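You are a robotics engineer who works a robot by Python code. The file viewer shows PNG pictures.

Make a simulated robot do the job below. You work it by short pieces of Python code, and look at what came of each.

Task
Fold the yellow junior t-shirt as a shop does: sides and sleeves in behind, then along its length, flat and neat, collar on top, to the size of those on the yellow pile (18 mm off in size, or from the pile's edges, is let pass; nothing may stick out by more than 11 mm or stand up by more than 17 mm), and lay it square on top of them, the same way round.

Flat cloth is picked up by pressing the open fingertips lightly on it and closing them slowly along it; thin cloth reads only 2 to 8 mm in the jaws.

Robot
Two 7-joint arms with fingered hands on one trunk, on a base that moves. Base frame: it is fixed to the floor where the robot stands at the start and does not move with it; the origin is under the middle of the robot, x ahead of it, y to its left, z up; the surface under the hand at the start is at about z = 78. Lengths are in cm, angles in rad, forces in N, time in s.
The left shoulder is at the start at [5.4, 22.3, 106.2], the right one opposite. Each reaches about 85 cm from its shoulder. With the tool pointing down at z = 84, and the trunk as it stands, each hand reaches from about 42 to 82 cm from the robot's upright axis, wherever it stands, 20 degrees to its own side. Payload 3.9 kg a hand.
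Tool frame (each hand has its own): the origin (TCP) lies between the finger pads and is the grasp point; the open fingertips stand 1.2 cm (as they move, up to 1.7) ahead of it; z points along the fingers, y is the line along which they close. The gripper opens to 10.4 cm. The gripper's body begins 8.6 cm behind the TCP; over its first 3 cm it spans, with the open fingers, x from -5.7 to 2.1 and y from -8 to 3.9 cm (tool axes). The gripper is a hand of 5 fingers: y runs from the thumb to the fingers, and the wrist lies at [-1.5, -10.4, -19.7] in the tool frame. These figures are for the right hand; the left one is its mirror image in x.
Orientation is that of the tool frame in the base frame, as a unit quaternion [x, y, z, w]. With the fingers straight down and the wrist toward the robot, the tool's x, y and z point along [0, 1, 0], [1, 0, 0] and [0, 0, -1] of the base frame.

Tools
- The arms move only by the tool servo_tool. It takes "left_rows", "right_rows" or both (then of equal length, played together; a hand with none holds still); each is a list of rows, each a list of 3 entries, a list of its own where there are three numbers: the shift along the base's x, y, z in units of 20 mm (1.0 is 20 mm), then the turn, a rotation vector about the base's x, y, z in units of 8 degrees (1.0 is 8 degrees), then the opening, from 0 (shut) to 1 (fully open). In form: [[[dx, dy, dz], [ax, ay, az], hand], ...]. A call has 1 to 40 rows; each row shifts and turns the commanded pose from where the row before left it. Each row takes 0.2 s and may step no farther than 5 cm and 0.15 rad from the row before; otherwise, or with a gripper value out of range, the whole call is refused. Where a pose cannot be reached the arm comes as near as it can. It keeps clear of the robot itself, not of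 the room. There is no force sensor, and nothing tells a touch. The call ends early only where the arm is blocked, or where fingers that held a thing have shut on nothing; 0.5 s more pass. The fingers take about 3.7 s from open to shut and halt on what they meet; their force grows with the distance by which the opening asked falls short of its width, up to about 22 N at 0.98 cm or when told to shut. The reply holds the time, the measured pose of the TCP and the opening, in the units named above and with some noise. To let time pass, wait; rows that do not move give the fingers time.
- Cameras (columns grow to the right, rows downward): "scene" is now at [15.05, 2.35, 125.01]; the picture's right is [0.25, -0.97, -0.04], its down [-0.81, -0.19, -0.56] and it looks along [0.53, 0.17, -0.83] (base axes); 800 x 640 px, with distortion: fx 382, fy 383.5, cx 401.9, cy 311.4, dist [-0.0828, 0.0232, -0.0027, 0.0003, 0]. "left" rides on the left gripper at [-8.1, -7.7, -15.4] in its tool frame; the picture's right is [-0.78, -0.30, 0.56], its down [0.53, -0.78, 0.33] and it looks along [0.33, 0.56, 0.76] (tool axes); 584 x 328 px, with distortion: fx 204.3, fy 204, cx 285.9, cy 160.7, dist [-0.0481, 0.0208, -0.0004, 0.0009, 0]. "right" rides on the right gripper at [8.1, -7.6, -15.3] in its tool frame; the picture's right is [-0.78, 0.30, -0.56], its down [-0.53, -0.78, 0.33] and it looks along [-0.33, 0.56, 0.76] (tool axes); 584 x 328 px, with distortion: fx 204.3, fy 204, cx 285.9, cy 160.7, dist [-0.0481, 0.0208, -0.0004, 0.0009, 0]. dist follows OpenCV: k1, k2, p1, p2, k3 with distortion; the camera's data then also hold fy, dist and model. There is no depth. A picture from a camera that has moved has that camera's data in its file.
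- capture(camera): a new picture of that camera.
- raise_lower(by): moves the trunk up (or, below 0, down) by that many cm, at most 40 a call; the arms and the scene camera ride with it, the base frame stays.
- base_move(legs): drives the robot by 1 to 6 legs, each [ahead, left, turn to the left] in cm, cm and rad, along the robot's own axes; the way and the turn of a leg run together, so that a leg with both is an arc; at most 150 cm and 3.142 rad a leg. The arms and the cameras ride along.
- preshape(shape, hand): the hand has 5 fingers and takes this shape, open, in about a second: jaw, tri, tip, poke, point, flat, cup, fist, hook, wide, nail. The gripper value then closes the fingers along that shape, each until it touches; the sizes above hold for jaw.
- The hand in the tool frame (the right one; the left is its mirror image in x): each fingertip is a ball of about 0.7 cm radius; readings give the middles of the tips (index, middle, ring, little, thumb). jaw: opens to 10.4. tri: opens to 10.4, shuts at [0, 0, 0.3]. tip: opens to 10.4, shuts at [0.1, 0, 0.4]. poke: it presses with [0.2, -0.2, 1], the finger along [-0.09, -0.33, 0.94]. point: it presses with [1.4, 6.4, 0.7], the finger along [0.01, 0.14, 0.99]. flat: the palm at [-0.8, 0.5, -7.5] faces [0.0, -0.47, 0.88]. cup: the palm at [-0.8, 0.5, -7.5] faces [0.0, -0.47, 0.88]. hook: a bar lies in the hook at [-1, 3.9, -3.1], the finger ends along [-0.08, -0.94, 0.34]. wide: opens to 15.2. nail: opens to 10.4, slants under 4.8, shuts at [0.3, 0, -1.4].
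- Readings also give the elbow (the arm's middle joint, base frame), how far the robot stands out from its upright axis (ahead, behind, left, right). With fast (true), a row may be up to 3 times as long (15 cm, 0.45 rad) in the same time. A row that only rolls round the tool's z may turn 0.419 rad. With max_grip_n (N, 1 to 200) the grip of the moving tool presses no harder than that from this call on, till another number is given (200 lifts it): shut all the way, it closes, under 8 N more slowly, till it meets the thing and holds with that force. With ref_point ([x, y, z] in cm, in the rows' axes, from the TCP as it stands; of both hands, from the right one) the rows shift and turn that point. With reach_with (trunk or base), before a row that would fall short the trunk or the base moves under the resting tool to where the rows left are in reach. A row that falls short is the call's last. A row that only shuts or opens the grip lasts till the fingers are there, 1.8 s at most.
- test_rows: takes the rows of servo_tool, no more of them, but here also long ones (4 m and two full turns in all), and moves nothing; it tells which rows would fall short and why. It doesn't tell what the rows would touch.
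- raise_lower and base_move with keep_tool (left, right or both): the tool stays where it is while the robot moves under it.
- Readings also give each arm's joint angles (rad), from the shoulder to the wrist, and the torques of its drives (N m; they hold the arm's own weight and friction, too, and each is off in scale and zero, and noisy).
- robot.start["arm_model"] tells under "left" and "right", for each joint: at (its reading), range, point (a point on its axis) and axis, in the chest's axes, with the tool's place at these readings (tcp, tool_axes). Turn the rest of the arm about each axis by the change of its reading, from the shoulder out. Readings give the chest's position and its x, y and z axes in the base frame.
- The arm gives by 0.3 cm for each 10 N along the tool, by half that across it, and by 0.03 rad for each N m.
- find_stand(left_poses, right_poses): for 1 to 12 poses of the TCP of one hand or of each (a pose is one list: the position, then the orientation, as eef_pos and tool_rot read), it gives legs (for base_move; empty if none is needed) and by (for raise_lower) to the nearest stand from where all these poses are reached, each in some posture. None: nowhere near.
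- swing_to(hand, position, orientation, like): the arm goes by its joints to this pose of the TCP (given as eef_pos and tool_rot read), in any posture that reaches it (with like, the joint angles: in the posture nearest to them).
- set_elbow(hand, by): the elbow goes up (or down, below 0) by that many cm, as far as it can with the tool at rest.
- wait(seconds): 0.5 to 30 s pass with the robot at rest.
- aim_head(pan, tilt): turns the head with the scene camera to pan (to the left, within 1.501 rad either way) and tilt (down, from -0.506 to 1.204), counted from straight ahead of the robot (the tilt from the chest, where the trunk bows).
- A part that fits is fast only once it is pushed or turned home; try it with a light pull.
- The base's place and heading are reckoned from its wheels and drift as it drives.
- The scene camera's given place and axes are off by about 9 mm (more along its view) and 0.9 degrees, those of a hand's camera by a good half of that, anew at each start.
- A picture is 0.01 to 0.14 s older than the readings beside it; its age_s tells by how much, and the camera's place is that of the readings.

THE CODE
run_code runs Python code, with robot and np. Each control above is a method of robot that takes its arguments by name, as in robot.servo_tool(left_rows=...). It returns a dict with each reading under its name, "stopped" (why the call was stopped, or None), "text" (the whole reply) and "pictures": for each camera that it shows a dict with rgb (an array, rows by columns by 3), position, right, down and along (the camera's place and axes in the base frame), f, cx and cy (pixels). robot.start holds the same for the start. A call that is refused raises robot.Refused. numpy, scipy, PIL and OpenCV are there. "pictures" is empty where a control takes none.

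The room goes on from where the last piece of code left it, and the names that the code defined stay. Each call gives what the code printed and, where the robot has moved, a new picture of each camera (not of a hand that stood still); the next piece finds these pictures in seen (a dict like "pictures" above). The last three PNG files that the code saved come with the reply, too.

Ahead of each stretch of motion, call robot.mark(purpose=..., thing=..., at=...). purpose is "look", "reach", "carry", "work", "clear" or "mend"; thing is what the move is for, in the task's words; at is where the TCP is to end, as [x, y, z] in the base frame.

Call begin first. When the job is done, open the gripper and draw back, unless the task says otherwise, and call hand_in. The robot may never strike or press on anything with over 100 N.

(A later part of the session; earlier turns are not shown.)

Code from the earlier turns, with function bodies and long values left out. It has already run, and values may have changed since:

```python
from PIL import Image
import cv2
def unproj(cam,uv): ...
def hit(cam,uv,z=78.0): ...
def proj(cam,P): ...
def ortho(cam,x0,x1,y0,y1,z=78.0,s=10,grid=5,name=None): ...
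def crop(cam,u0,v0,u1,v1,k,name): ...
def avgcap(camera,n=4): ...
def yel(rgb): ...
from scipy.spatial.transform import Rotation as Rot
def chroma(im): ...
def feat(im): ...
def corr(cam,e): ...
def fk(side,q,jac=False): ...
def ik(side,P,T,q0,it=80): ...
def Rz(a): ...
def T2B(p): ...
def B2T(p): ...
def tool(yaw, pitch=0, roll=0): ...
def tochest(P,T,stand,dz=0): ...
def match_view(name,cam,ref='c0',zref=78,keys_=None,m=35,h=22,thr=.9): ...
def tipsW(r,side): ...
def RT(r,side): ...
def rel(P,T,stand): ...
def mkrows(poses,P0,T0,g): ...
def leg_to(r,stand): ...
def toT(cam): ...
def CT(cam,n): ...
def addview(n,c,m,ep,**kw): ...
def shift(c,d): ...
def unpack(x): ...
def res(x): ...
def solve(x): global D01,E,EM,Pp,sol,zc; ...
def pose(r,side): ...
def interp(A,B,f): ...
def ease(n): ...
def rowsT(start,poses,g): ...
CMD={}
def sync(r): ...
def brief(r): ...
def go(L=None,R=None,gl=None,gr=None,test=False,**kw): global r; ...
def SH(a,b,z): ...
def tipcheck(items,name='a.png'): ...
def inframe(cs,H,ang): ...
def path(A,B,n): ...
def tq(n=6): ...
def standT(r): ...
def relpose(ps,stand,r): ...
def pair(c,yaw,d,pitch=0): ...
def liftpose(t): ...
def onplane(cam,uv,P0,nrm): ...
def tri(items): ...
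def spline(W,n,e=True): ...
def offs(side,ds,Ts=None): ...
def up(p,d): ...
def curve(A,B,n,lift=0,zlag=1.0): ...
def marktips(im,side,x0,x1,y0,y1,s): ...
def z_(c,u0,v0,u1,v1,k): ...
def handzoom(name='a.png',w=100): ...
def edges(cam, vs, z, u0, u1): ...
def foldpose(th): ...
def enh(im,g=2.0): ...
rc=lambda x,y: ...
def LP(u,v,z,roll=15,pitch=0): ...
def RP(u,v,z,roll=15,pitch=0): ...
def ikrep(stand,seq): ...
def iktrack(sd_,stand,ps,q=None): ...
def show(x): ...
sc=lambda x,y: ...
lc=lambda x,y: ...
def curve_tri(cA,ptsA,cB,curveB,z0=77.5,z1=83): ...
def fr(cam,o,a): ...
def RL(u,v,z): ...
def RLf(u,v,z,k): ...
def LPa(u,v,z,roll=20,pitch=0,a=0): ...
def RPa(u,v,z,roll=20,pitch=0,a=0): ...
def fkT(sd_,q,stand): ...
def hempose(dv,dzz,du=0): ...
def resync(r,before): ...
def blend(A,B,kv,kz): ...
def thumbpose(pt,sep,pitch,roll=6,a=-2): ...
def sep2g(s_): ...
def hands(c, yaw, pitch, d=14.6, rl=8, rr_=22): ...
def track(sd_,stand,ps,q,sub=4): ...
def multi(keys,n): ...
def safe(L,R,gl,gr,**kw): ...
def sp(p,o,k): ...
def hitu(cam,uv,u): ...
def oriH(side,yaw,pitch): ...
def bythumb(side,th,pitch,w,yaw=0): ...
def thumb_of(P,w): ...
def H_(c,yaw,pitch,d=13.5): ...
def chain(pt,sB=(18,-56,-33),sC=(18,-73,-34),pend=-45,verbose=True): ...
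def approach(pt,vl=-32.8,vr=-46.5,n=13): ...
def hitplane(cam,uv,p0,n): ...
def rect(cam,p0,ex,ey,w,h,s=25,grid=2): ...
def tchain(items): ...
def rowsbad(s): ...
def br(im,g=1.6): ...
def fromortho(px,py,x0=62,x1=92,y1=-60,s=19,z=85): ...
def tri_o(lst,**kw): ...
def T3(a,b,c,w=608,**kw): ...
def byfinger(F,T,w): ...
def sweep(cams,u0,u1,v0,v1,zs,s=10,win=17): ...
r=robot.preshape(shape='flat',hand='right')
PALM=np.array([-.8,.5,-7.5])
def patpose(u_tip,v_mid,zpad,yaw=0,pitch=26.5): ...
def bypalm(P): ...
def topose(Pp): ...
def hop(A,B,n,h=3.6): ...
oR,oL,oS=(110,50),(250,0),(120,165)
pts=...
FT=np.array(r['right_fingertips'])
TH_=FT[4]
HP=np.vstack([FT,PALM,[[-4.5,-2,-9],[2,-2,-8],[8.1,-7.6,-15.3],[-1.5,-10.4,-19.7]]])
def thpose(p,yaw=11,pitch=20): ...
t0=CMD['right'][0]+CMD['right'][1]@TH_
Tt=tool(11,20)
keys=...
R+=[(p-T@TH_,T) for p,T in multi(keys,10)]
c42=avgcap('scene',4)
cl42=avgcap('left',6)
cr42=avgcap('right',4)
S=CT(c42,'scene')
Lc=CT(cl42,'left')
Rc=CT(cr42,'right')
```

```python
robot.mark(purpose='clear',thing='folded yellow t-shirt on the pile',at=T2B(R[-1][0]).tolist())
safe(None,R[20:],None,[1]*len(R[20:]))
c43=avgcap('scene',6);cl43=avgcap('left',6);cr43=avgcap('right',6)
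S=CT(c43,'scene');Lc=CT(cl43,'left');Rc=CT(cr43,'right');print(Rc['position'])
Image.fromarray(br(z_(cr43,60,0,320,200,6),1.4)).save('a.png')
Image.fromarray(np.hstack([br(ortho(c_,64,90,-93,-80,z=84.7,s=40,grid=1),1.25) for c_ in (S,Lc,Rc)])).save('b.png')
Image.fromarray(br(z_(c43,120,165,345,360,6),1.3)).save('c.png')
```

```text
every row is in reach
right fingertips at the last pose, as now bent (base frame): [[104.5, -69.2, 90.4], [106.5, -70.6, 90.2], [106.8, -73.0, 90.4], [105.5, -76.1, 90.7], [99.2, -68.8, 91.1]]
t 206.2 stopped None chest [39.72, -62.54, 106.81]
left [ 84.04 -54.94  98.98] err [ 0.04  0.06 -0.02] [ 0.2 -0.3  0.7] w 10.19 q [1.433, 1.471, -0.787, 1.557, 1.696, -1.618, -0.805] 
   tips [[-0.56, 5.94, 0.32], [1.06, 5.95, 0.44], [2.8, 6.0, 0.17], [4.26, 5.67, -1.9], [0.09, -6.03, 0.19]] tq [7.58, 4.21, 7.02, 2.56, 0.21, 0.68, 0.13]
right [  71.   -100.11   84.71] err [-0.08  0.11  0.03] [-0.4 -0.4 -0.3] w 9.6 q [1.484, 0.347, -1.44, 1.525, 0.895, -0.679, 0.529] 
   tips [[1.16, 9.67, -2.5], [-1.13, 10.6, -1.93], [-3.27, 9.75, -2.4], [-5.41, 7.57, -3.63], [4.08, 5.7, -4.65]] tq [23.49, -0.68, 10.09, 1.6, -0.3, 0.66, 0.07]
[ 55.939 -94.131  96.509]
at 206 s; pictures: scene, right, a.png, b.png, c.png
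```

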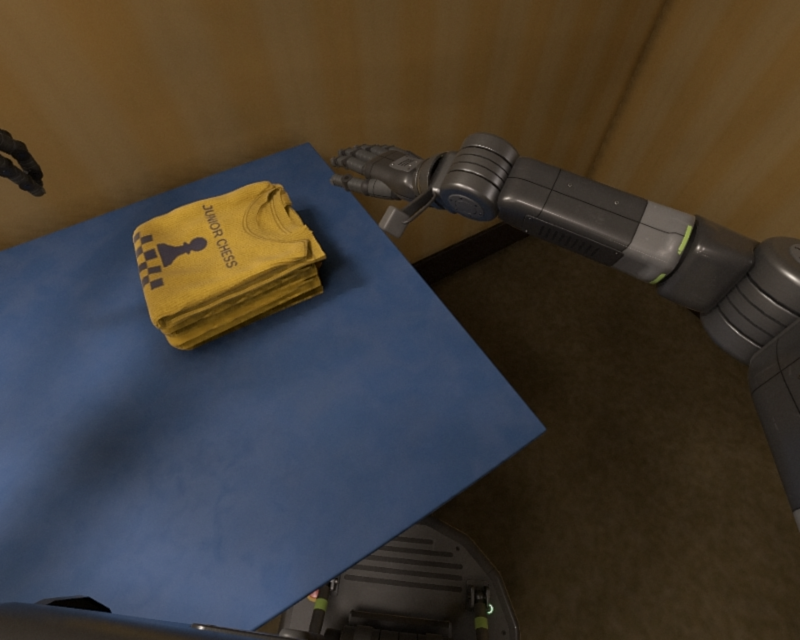

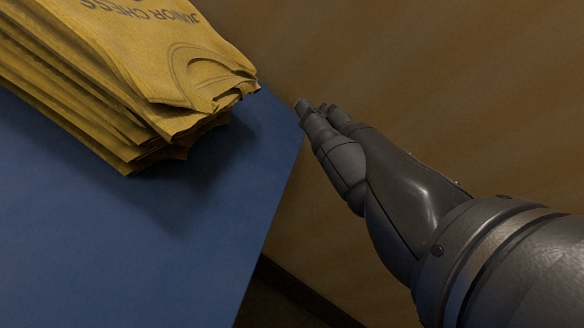

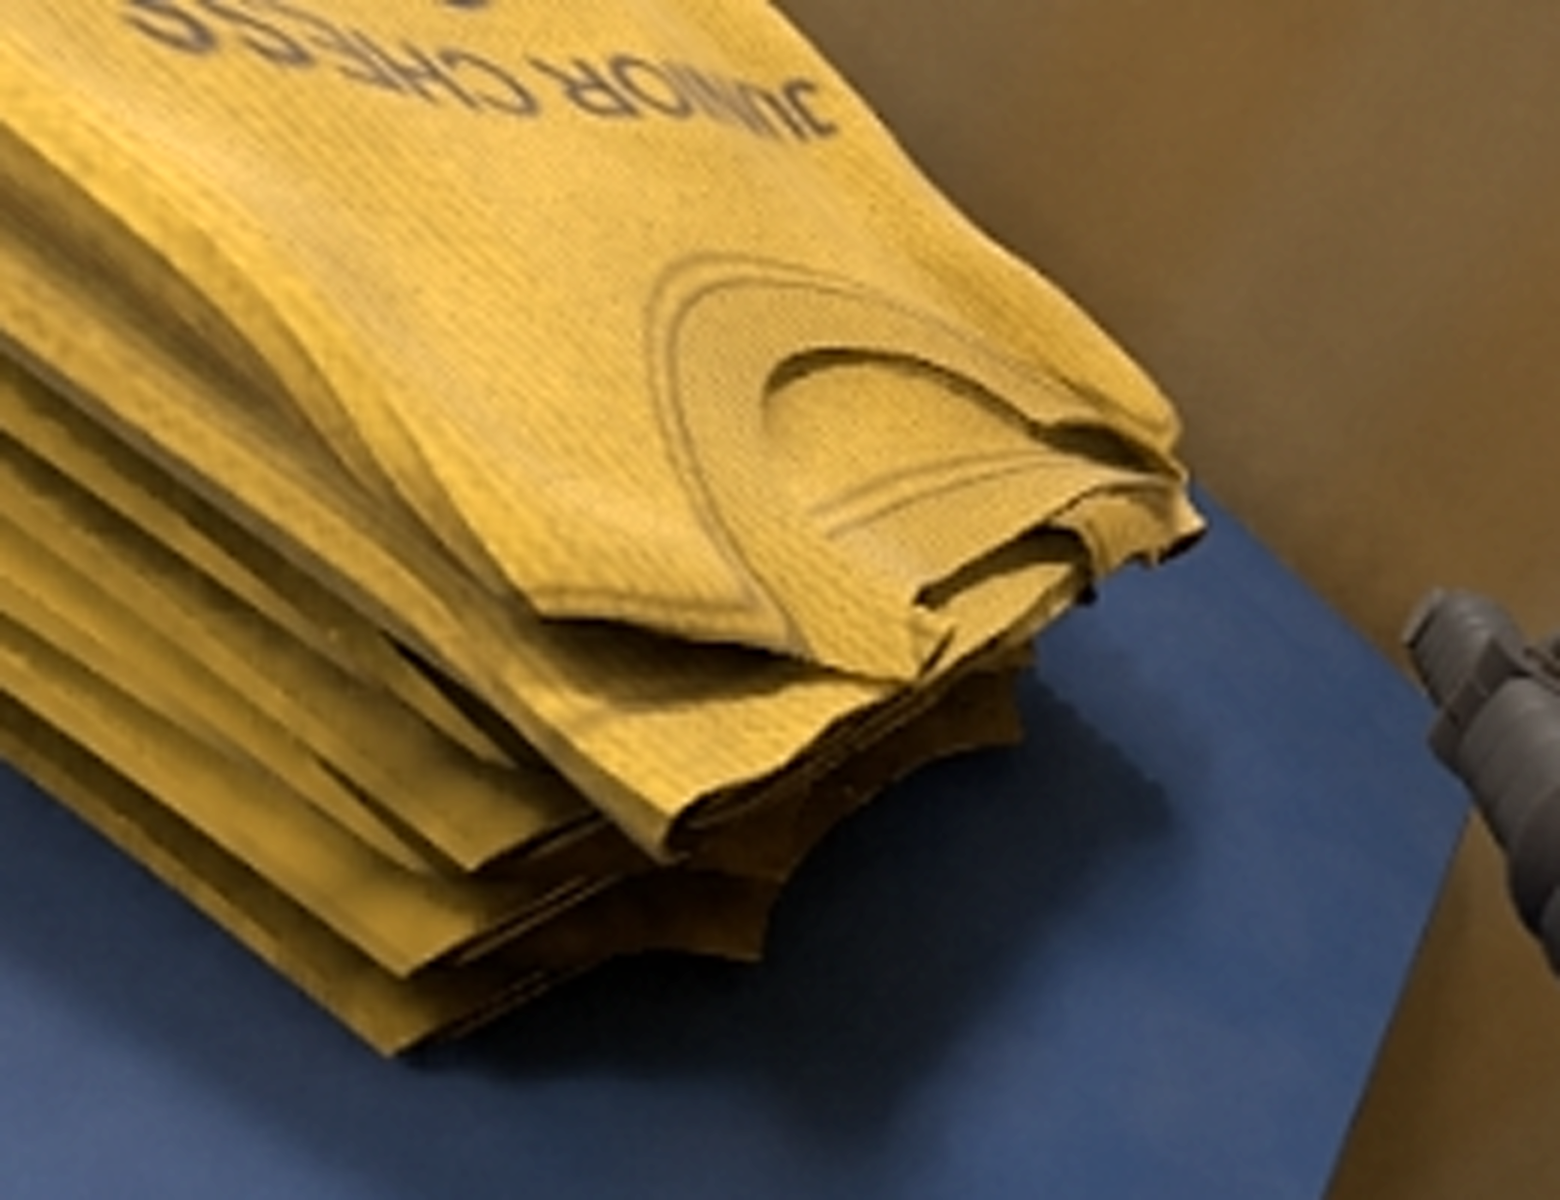

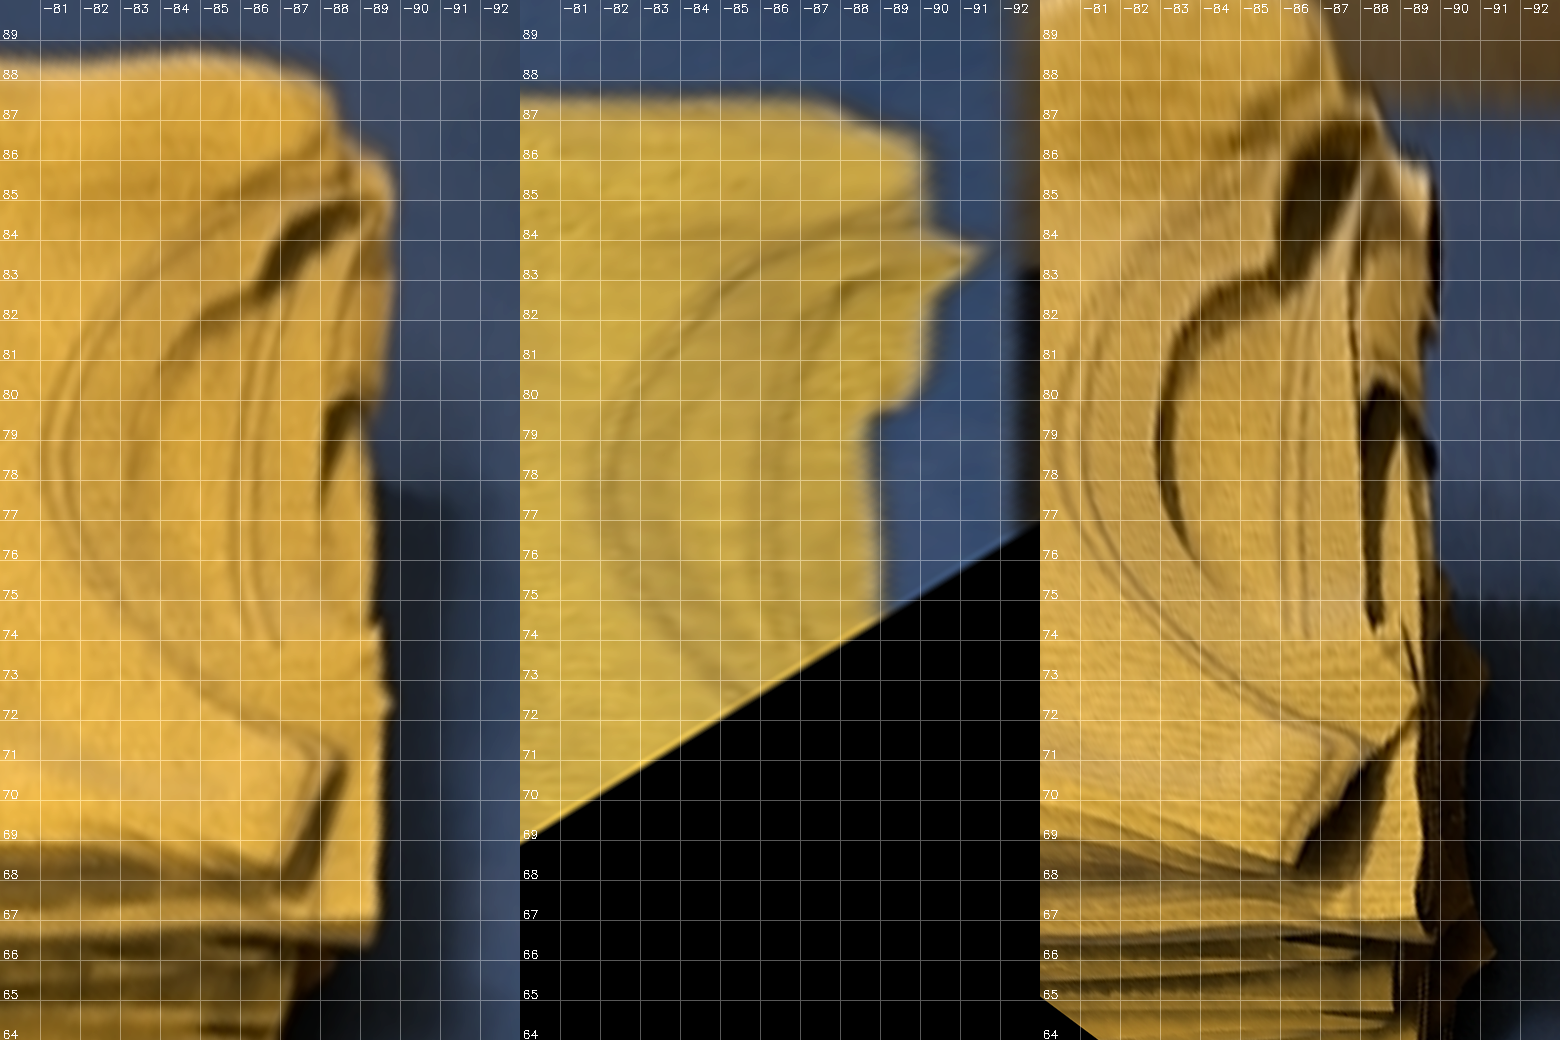

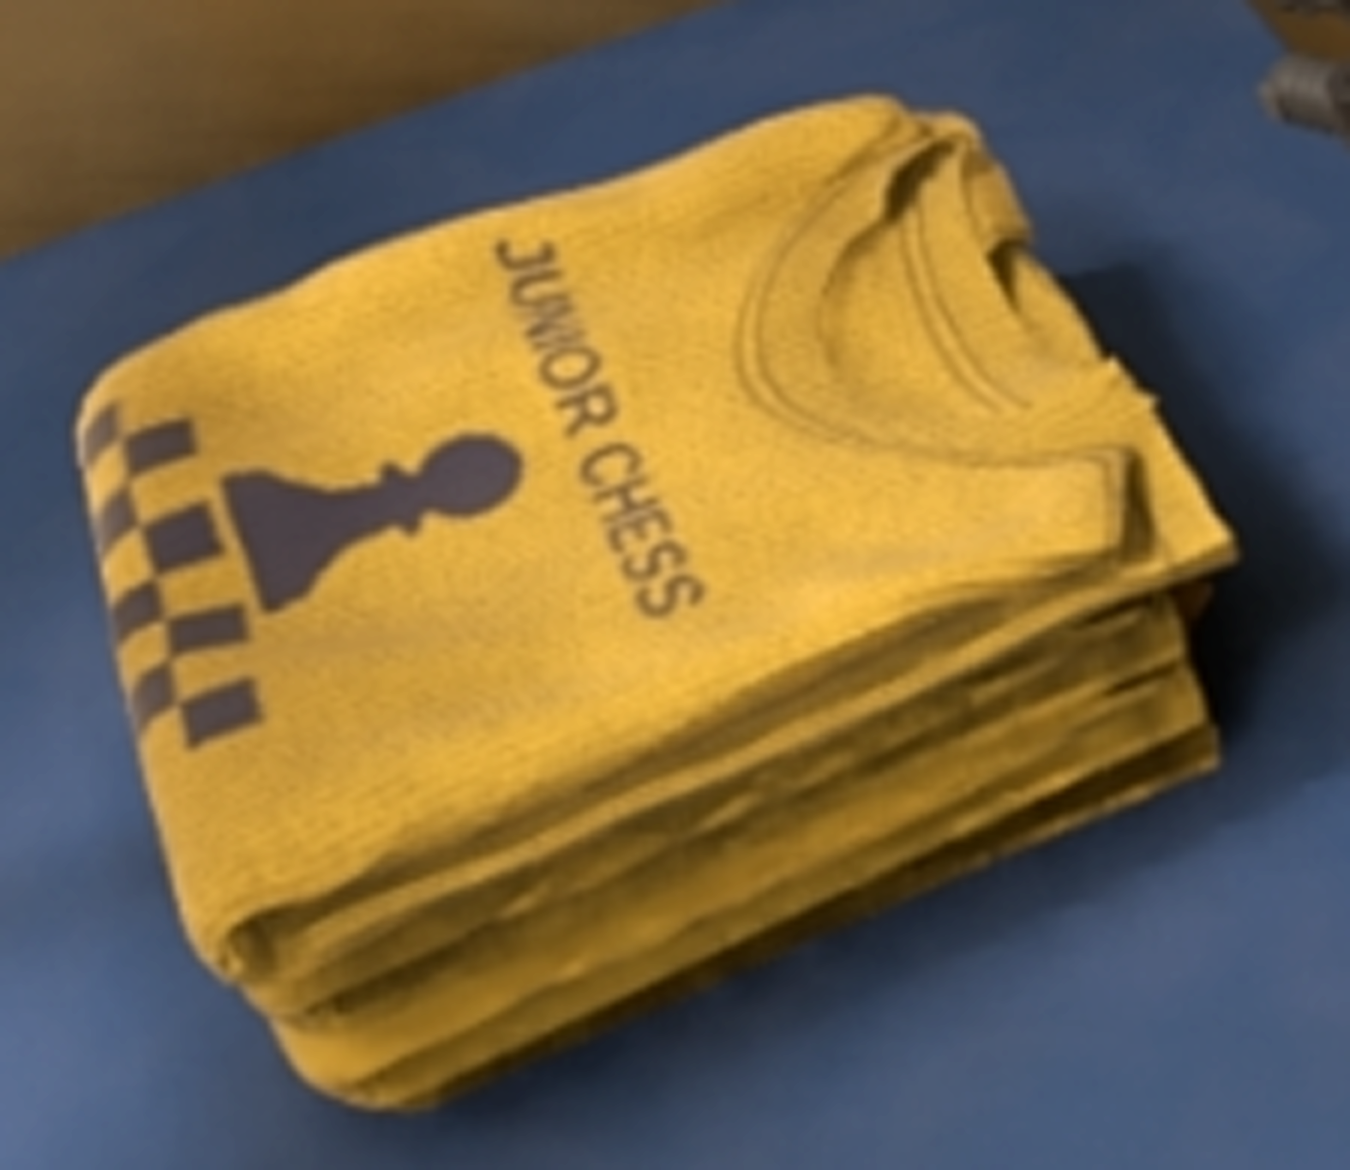

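```python
PS=patpose(87.3,-76.6,84.65,yaw=12)
keys=[bypalm(CMD['right']),bypalm(patpose(84.5,-90,90.5,yaw=11.5,pitch=23)),bypalm(patpose(87,-79.5,89.2,yaw=12,pitch=26)),bypalm(up(PS,2.6)),bypalm(PS)]
R=[topose(p) for p in multi(keys,17)]+[PS]+[up(PS,[0,d,0]) for d in (.12,.35,.62,.85,.95)]
for p in R[:17:2]:
    W_=p[0]+HP@p[1].T;print(W_[4].round(1),W_[1].round(1),W_[7].round(1))
robot.mark(purpose='work',thing='folded yellow t-shirt (slide it square on the pile)',at=T2B(R[-1][0]).tolist())
safe(None,R,None,[1]*len(R))
print(B2T(tipsW(r,'right')).round(2))
c44=avgcap('scene',6);cl44=avgcap('left',8);cr44=avgcap('right',4)
def cmp(c1,c2,n,u0=64,u1=90,v0=-80,v1=-61,z=85.5,s=34):
    return np.hstack([br(ortho(CT(c_,n),u0,u1,v0,v1,z=z,s=s,grid=1),1.25) for c_ in (c1,c2)])
Image.fromarray(cmp(cl43,cl44,'left')).save('a.png')
Image.fromarray(np.vstack([rect(CT(c_,'scene'),[67.0,-62,90],np.array([0,-1.,0]),np.array([0,0,-1.]),30,13,s=45,grid=1) for c_ in (c43,c44)])).save('b.png')
```

```text
[ 74.5 -94.7  91.2] [ 80.9 -98.7  90.4] [ 66.6 -98.3  91.7]
[ 75.7 -92.3  91.7] [ 82.1 -96.4  90.9] [ 67.8 -96.   92. ]
[ 77.  -89.3  92. ] [ 83.5 -93.3  91.3] [ 69.2 -93.   92.2]
[ 78.3 -85.8  92.2] [ 84.8 -89.8  91.6] [ 70.5 -89.5  92.2]
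[ 79.4 -81.9  91.9] [ 85.9 -85.8  91.4] [ 71.6 -85.6  91.8]
[ 80.2 -78.   91.2] [ 86.8 -82.   90.8] [ 72.4 -81.8  90.9]
[ 80.7 -74.6  90.2] [ 87.3 -78.6  89.9] [ 72.9 -78.4  89.8]
[ 80.9 -72.8  88.2] [ 87.4 -76.7  87.9] [ 73.1 -76.6  87.7]
[ 80.9 -72.8  86. ] [ 87.4 -76.7  85.7] [ 73.1 -76.6  85.5]
every row is in reach
right fingertips at the last pose, as now bent (base frame): [[104.0, -44.5, 85.8], [106.1, -45.8, 85.8], [106.4, -48.2, 85.9], [105.1, -51.3, 85.9], [98.7, -44.2, 86.0]]
t 211.3 stopped None chest [39.73, -62.44, 106.79]
left [ 84.03 -54.95  98.99] err [ 0.03  0.05 -0.01] [ 0.2 -0.4  0.7] w 10.19 q [1.435, 1.47, -0.785, 1.56, 1.695, -1.621, -0.801] 
   tips [[-0.56, 5.94, 0.32], [1.06, 5.95, 0.44], [2.8, 6.0, 0.17], [4.26, 5.67, -1.9], [0.09, -6.03, 0.19]] tq [7.55, 4.85, 7.19, 2.78, 0.17, 0.66, 0.07]
right [ 78.76 -76.43  79.39] err [-0.02  0.05  0.13] [-0.2 -0.4 -0.1] w 9.6 q [1.309, -0.258, -1.51, 1.141, 0.312, -0.677, 0.951] 
   tips [[1.22, 9.66, -2.48], [-1.13, 10.6, -1.93], [-3.27, 9.75, -2.4], [-5.44, 7.64, -3.67], [3.98, 5.58, -4.74]] tq [19.21, -5.49, 6.67, 3.63, -0.32, 0.52, 0.0]
[[ 85.84 -73.66  85.96]
 [ 87.39 -75.73  85.9 ]
 [ 86.88 -78.03  85.95]
 [ 84.93 -80.66  86.14]
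 [ 80.71 -71.92  86.12]]
at 214 s; pictures: scene, right, a.png, b.png
```

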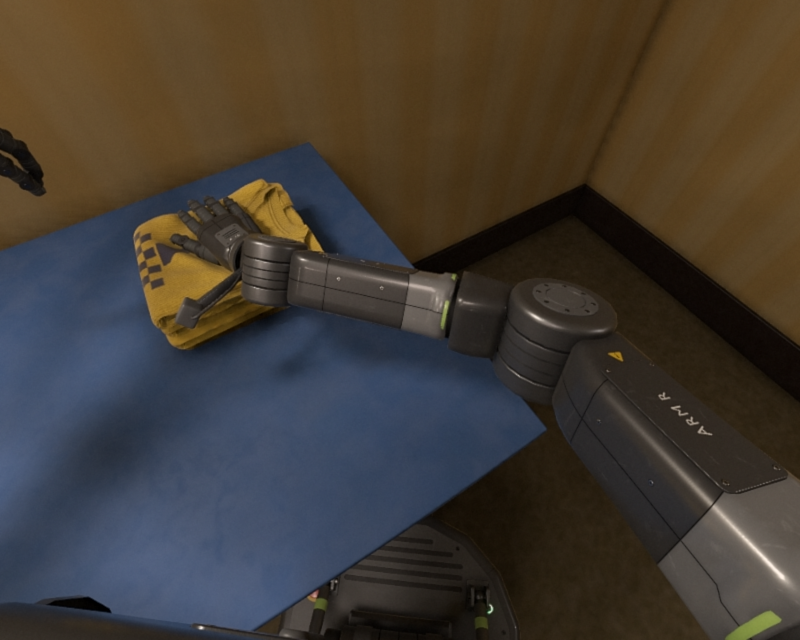

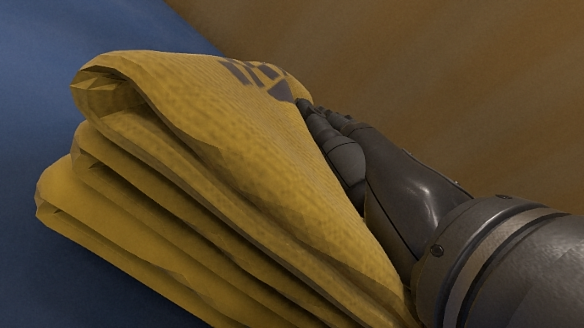

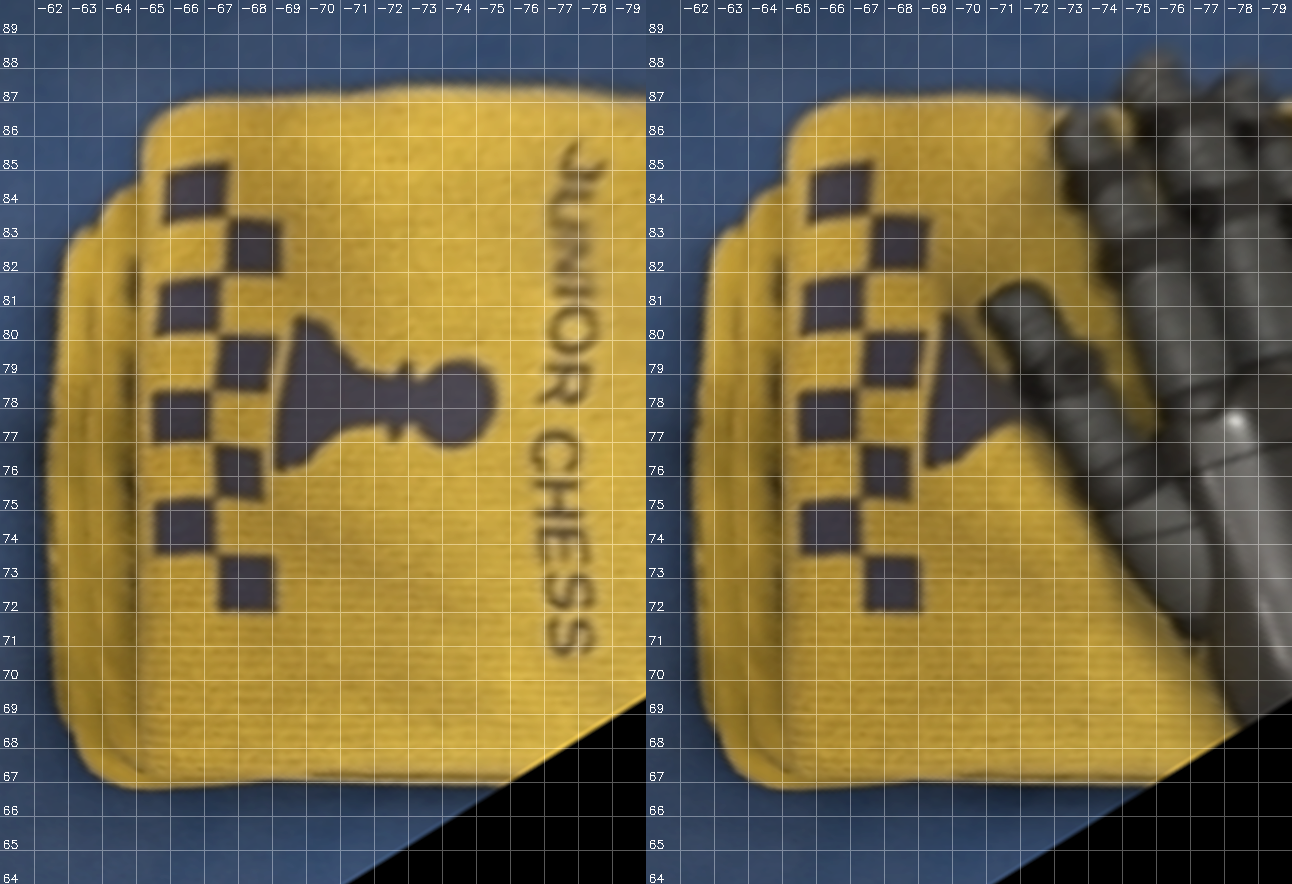

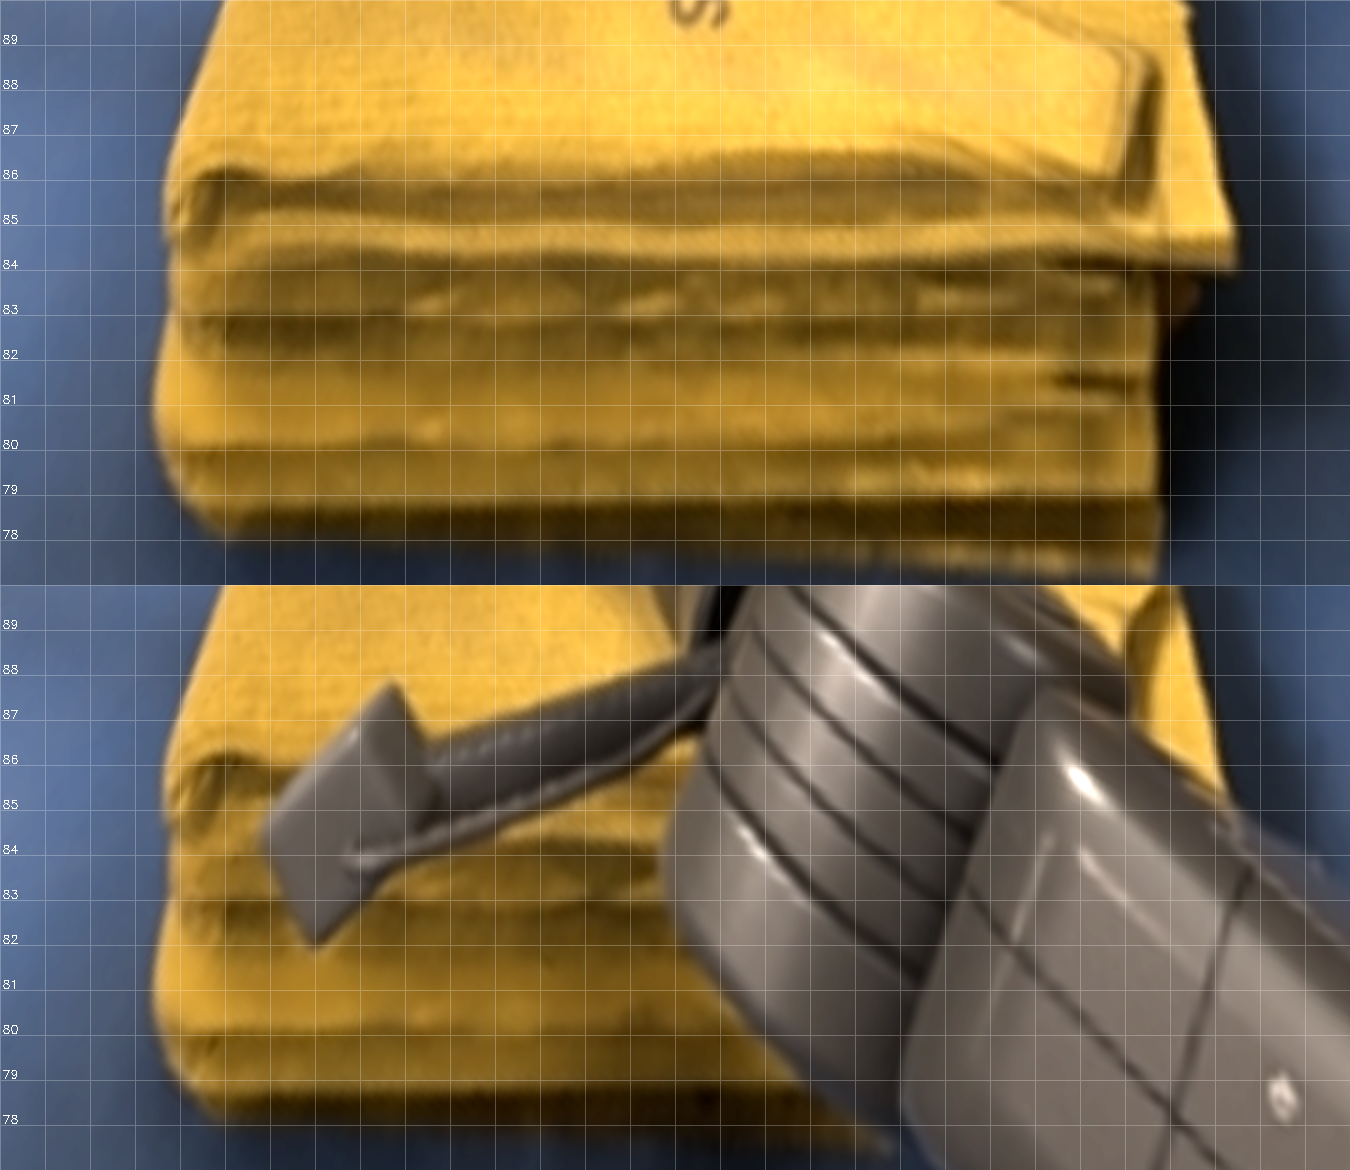

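```python
Image.fromarray(cmp(cl43,cl44,'left',u0=68,u1=90,v0=-93,v1=-78,z=85.5,s=42)).save('a.png')
Image.fromarray(cmp(c43,c44,'scene',u0=66,u1=91,v0=-93,v1=-78,z=85.5,s=42)).save('b.png')
Rc=CT(cr44,'right');print(Rc['position'])
Image.fromarray(rect(Rc,[67.0,-62,90],np.array([0,-1.,0]),np.array([0,0,-1.]),30,13,s=45,grid=1)).save('c.png')
```

```text
[ 62.356 -71.009  89.607]
at 214 s; pictures: a.png, b.png, c.png
```

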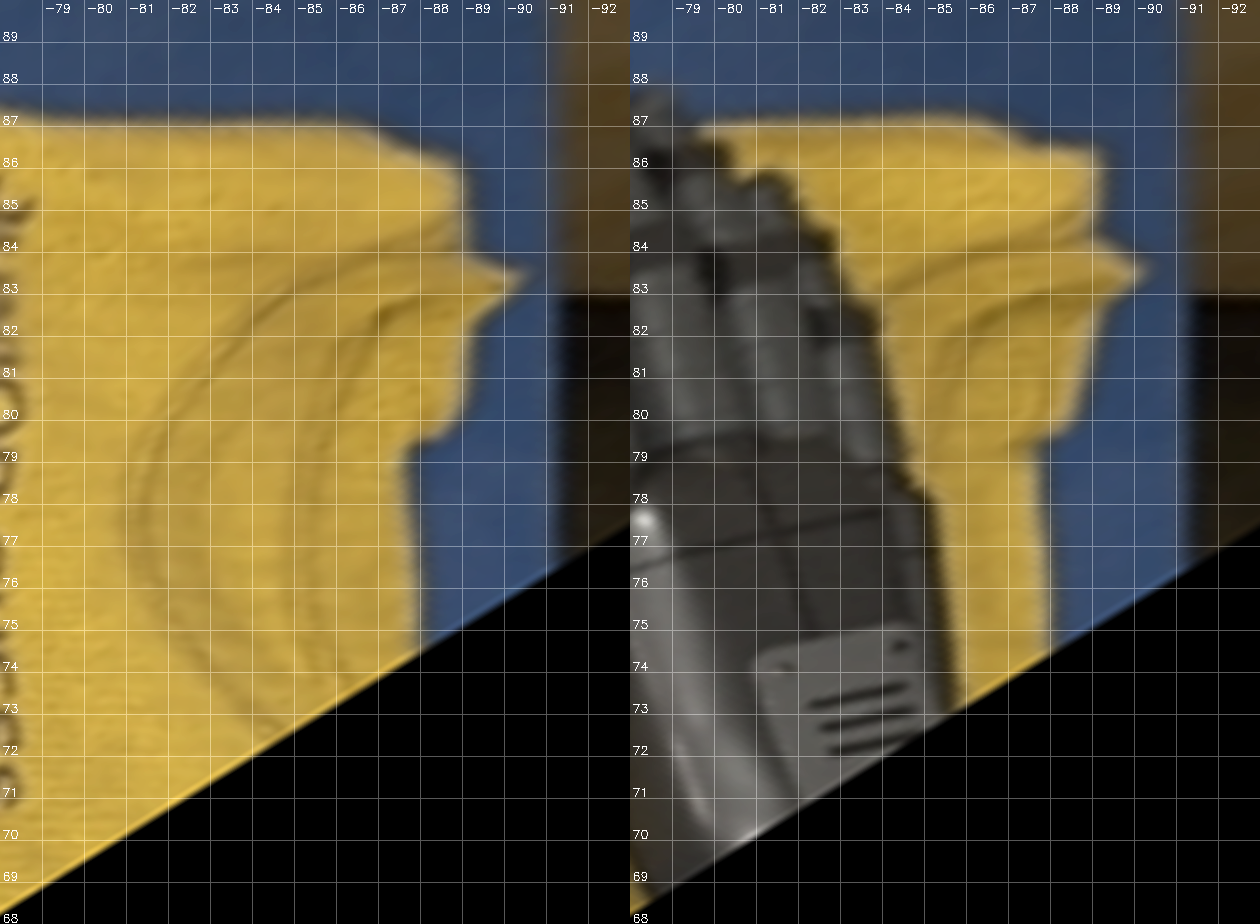

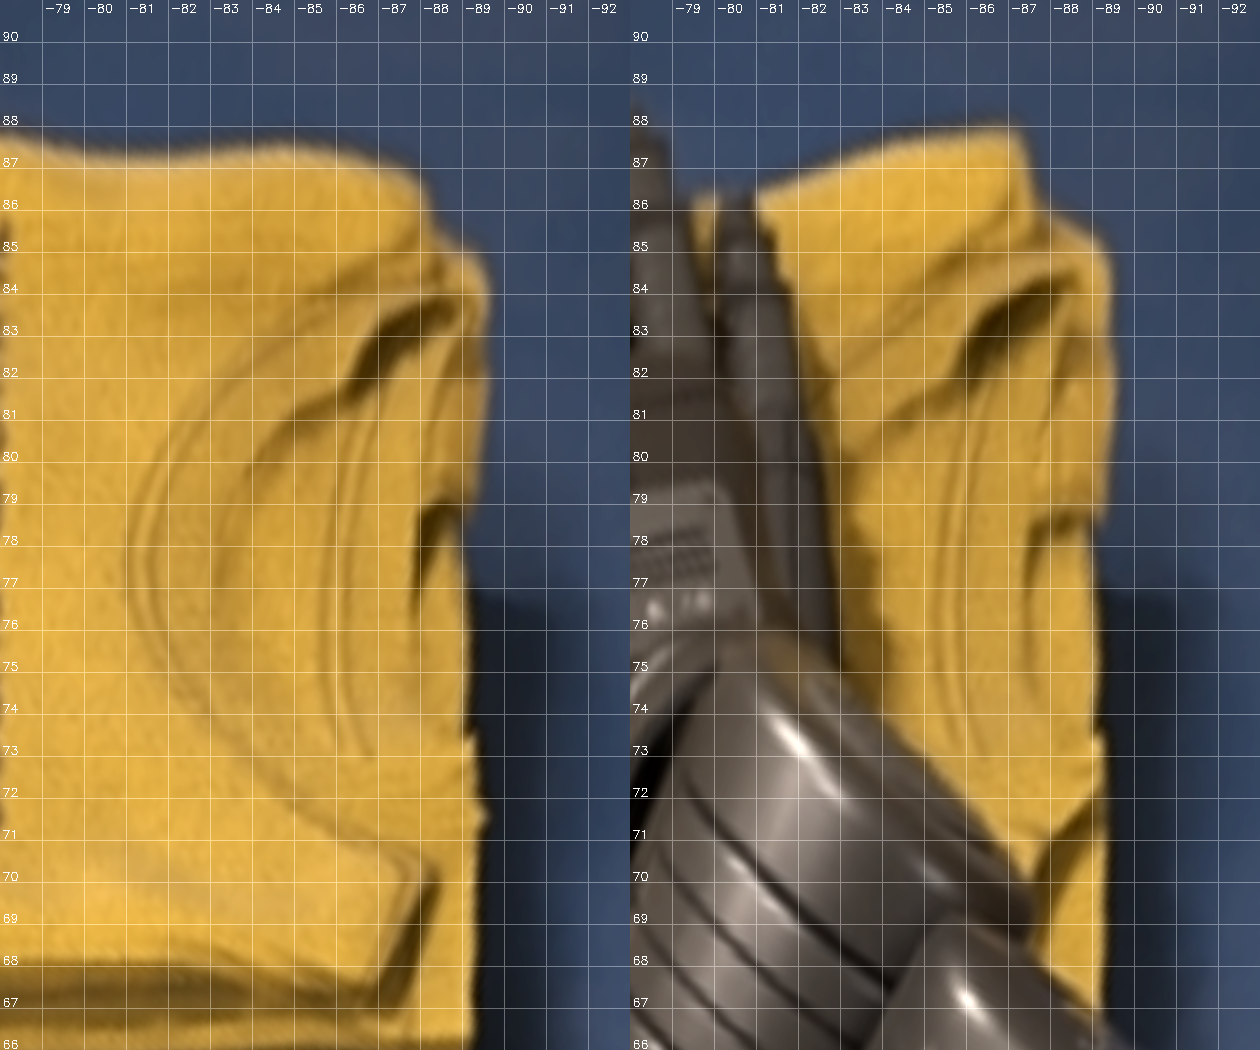

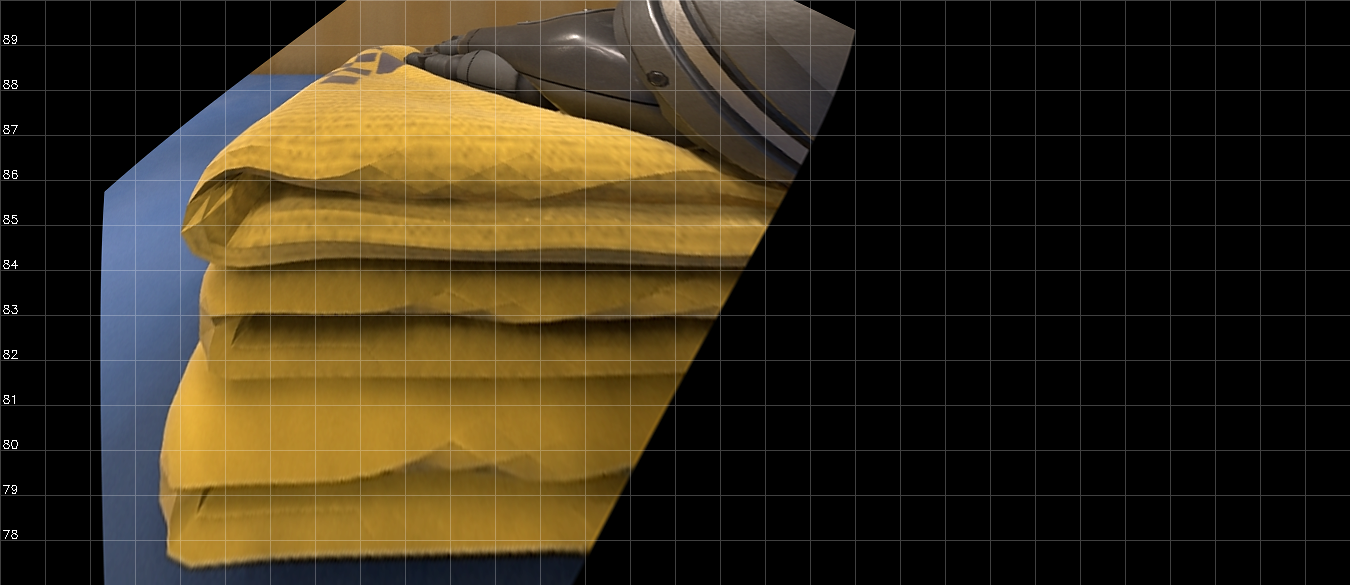

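```python
def ry(a): return Rot.from_rotvec([0,np.radians(a),0]).as_matrix()
TW=tool(-1,0)@ry(12)
stage=(np.array([76.9,-93.5,89.5]),TW)
R=[up(PS,[0,d,0]) for d in (.7,.3,-.1,-.35)]
A_=bypalm(R[-1])
keys=[A_,up(A_,2.8),(A_[0]+[-.5,-3,7],interp(A_,bypalm(stage),.3)[1]),bypalm(stage)]
R+=[topose(p) for p in multi(keys,14)]
for p in R[4::2]:
    W_=p[0]+HP@p[1].T;print(W_[W_[:,2].argmin()].round(1))
ext=[(np.array([76.9,-92,83.0]),TW),(np.array([76.9,-88.6,83.0]),TW)]
go(None,R+ext,None,[1]*(len(R)+2),test=True)
```

```text
[ 73.1 -76.9  86.5]
[ 87.4 -77.3  89.1]
[ 86.9 -80.   91. ]
[ 86.8 -83.2  91.6]
[ 86.8 -86.9  91.9]
[ 87.  -90.7  91.7]
[ 87.3 -94.   91.4]
every row is in reach
right fingertips at the last pose, as now bent (base frame): [[108.9, -57.9, 85.7], [110.5, -59.7, 84.7], [110.4, -62.1, 84.8], [108.9, -64.9, 85.5], [104.4, -56.7, 88.5]]
at 214 s; pictures: scene
```

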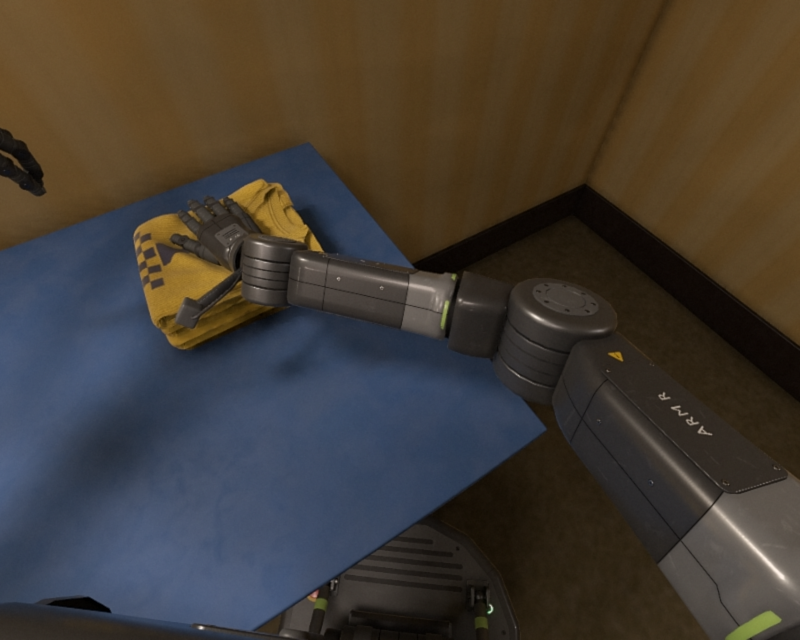

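```python
robot.mark(purpose='reach',thing='hem corners of the folded yellow t-shirt (square them to the pile)',at=T2B(stage[0]).tolist())
safe(None,R,None,[1]*len(R))
r=robot.preshape(shape='wide',hand='right');brief(r);print(B2T(tipsW(r,'right')).round(2))
c45=avgcap('scene',6);cl45=avgcap('left',6);cr45=avgcap('right',6)
S=CT(c45,'scene');Lc=CT(cl45,'left');Rc=CT(cr45,'right');print(Rc['position'])
Image.fromarray(np.hstack([br(ortho(c_,64,90,-93,-80,z=84.7,s=40,grid=1),1.25) for c_ in (S,Lc,Rc)])).save('a.png')
Image.fromarray(br(cv2.resize(cr45['rgb'],None,fx=2.5,fy=2.5,interpolation=cv2.INTER_CUBIC),1.3)).save('b.png')
```

```text
every row is in reach
right fingertips at the last pose, as now bent (base frame): [[110.4, -62.6, 92.2], [112.0, -64.3, 91.2], [111.9, -66.7, 91.3], [110.4, -69.6, 92.0], [105.9, -61.4, 95.0]]
t 218.0 stopped None chest [39.79, -62.48, 106.76]
left [ 84.03 -54.95  98.99] err [ 0.03  0.05 -0.01] [ 0.2 -0.4  0.7] w 10.19 q [1.435, 1.471, -0.785, 1.56, 1.696, -1.621, -0.803] 
   tips [[-0.56, 5.94, 0.32], [1.06, 5.95, 0.44], [2.8, 6.0, 0.17], [4.26, 5.67, -1.9], [0.09, -6.03, 0.19]] tq [7.26, 5.3, 7.27, 2.61, 0.21, 0.69, 0.08]
right [ 76.85 -93.39  89.49] err [-0.05  0.11 -0.01] [-0.5 -0.   0. ] w 0.0 q [1.721, -0.079, -1.468, 0.946, 1.408, -0.984, 0.483] 
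   tips [[1.13, 9.66, -2.37], [-1.13, 10.6, -1.93], [-3.27, 9.75, -2.4], [-5.46, 7.56, -3.59], [4.04, 5.6, -4.69]] tq [25.82, -1.21, 7.6, 0.33, -0.25, 0.67, 0.09]
t 218.9 stopped None chest [39.78, -62.47, 106.76]
left [ 84.03 -54.94  98.99] err [ 0.03  0.06 -0.01] [ 0.2 -0.4  0.7] w 10.19 q [1.435, 1.471, -0.785, 1.56, 1.696, -1.621, -0.801] 
   tips [[-0.56, 5.94, 0.32], [1.06, 5.95, 0.44], [2.8, 6.0, 0.17], [4.26, 5.67, -1.9], [0.09, -6.03, 0.19]] tq [7.32, 4.19, 7.16, 2.53, 0.16, 0.67, 0.1]
right [ 76.87 -93.39  89.56] err [-0.03  0.11  0.06] [-0.6 -0.1  0. ] w 12.73 q [1.721, -0.079, -1.468, 0.946, 1.408, -0.983, 0.483] 
   tips [[0.61, 8.27, -1.54], [-1.12, 8.29, -1.28], [-2.78, 8.57, -1.83], [-4.64, 7.82, -3.81], [1.19, -7.3, -0.71]] tq [25.39, -0.14, 7.6, 0.18, -0.16, 0.67, 0.04]
[[ 85.14 -93.24  91.2 ]
 [ 85.13 -94.88  90.61]
 [ 85.38 -96.62  90.82]
 [ 84.59 -98.82  92.39]
 [ 69.58 -92.23  90.48]]
[ 68.223 -87.949 106.788]
at 219 s; pictures: scene, right, a.png, b.png
```

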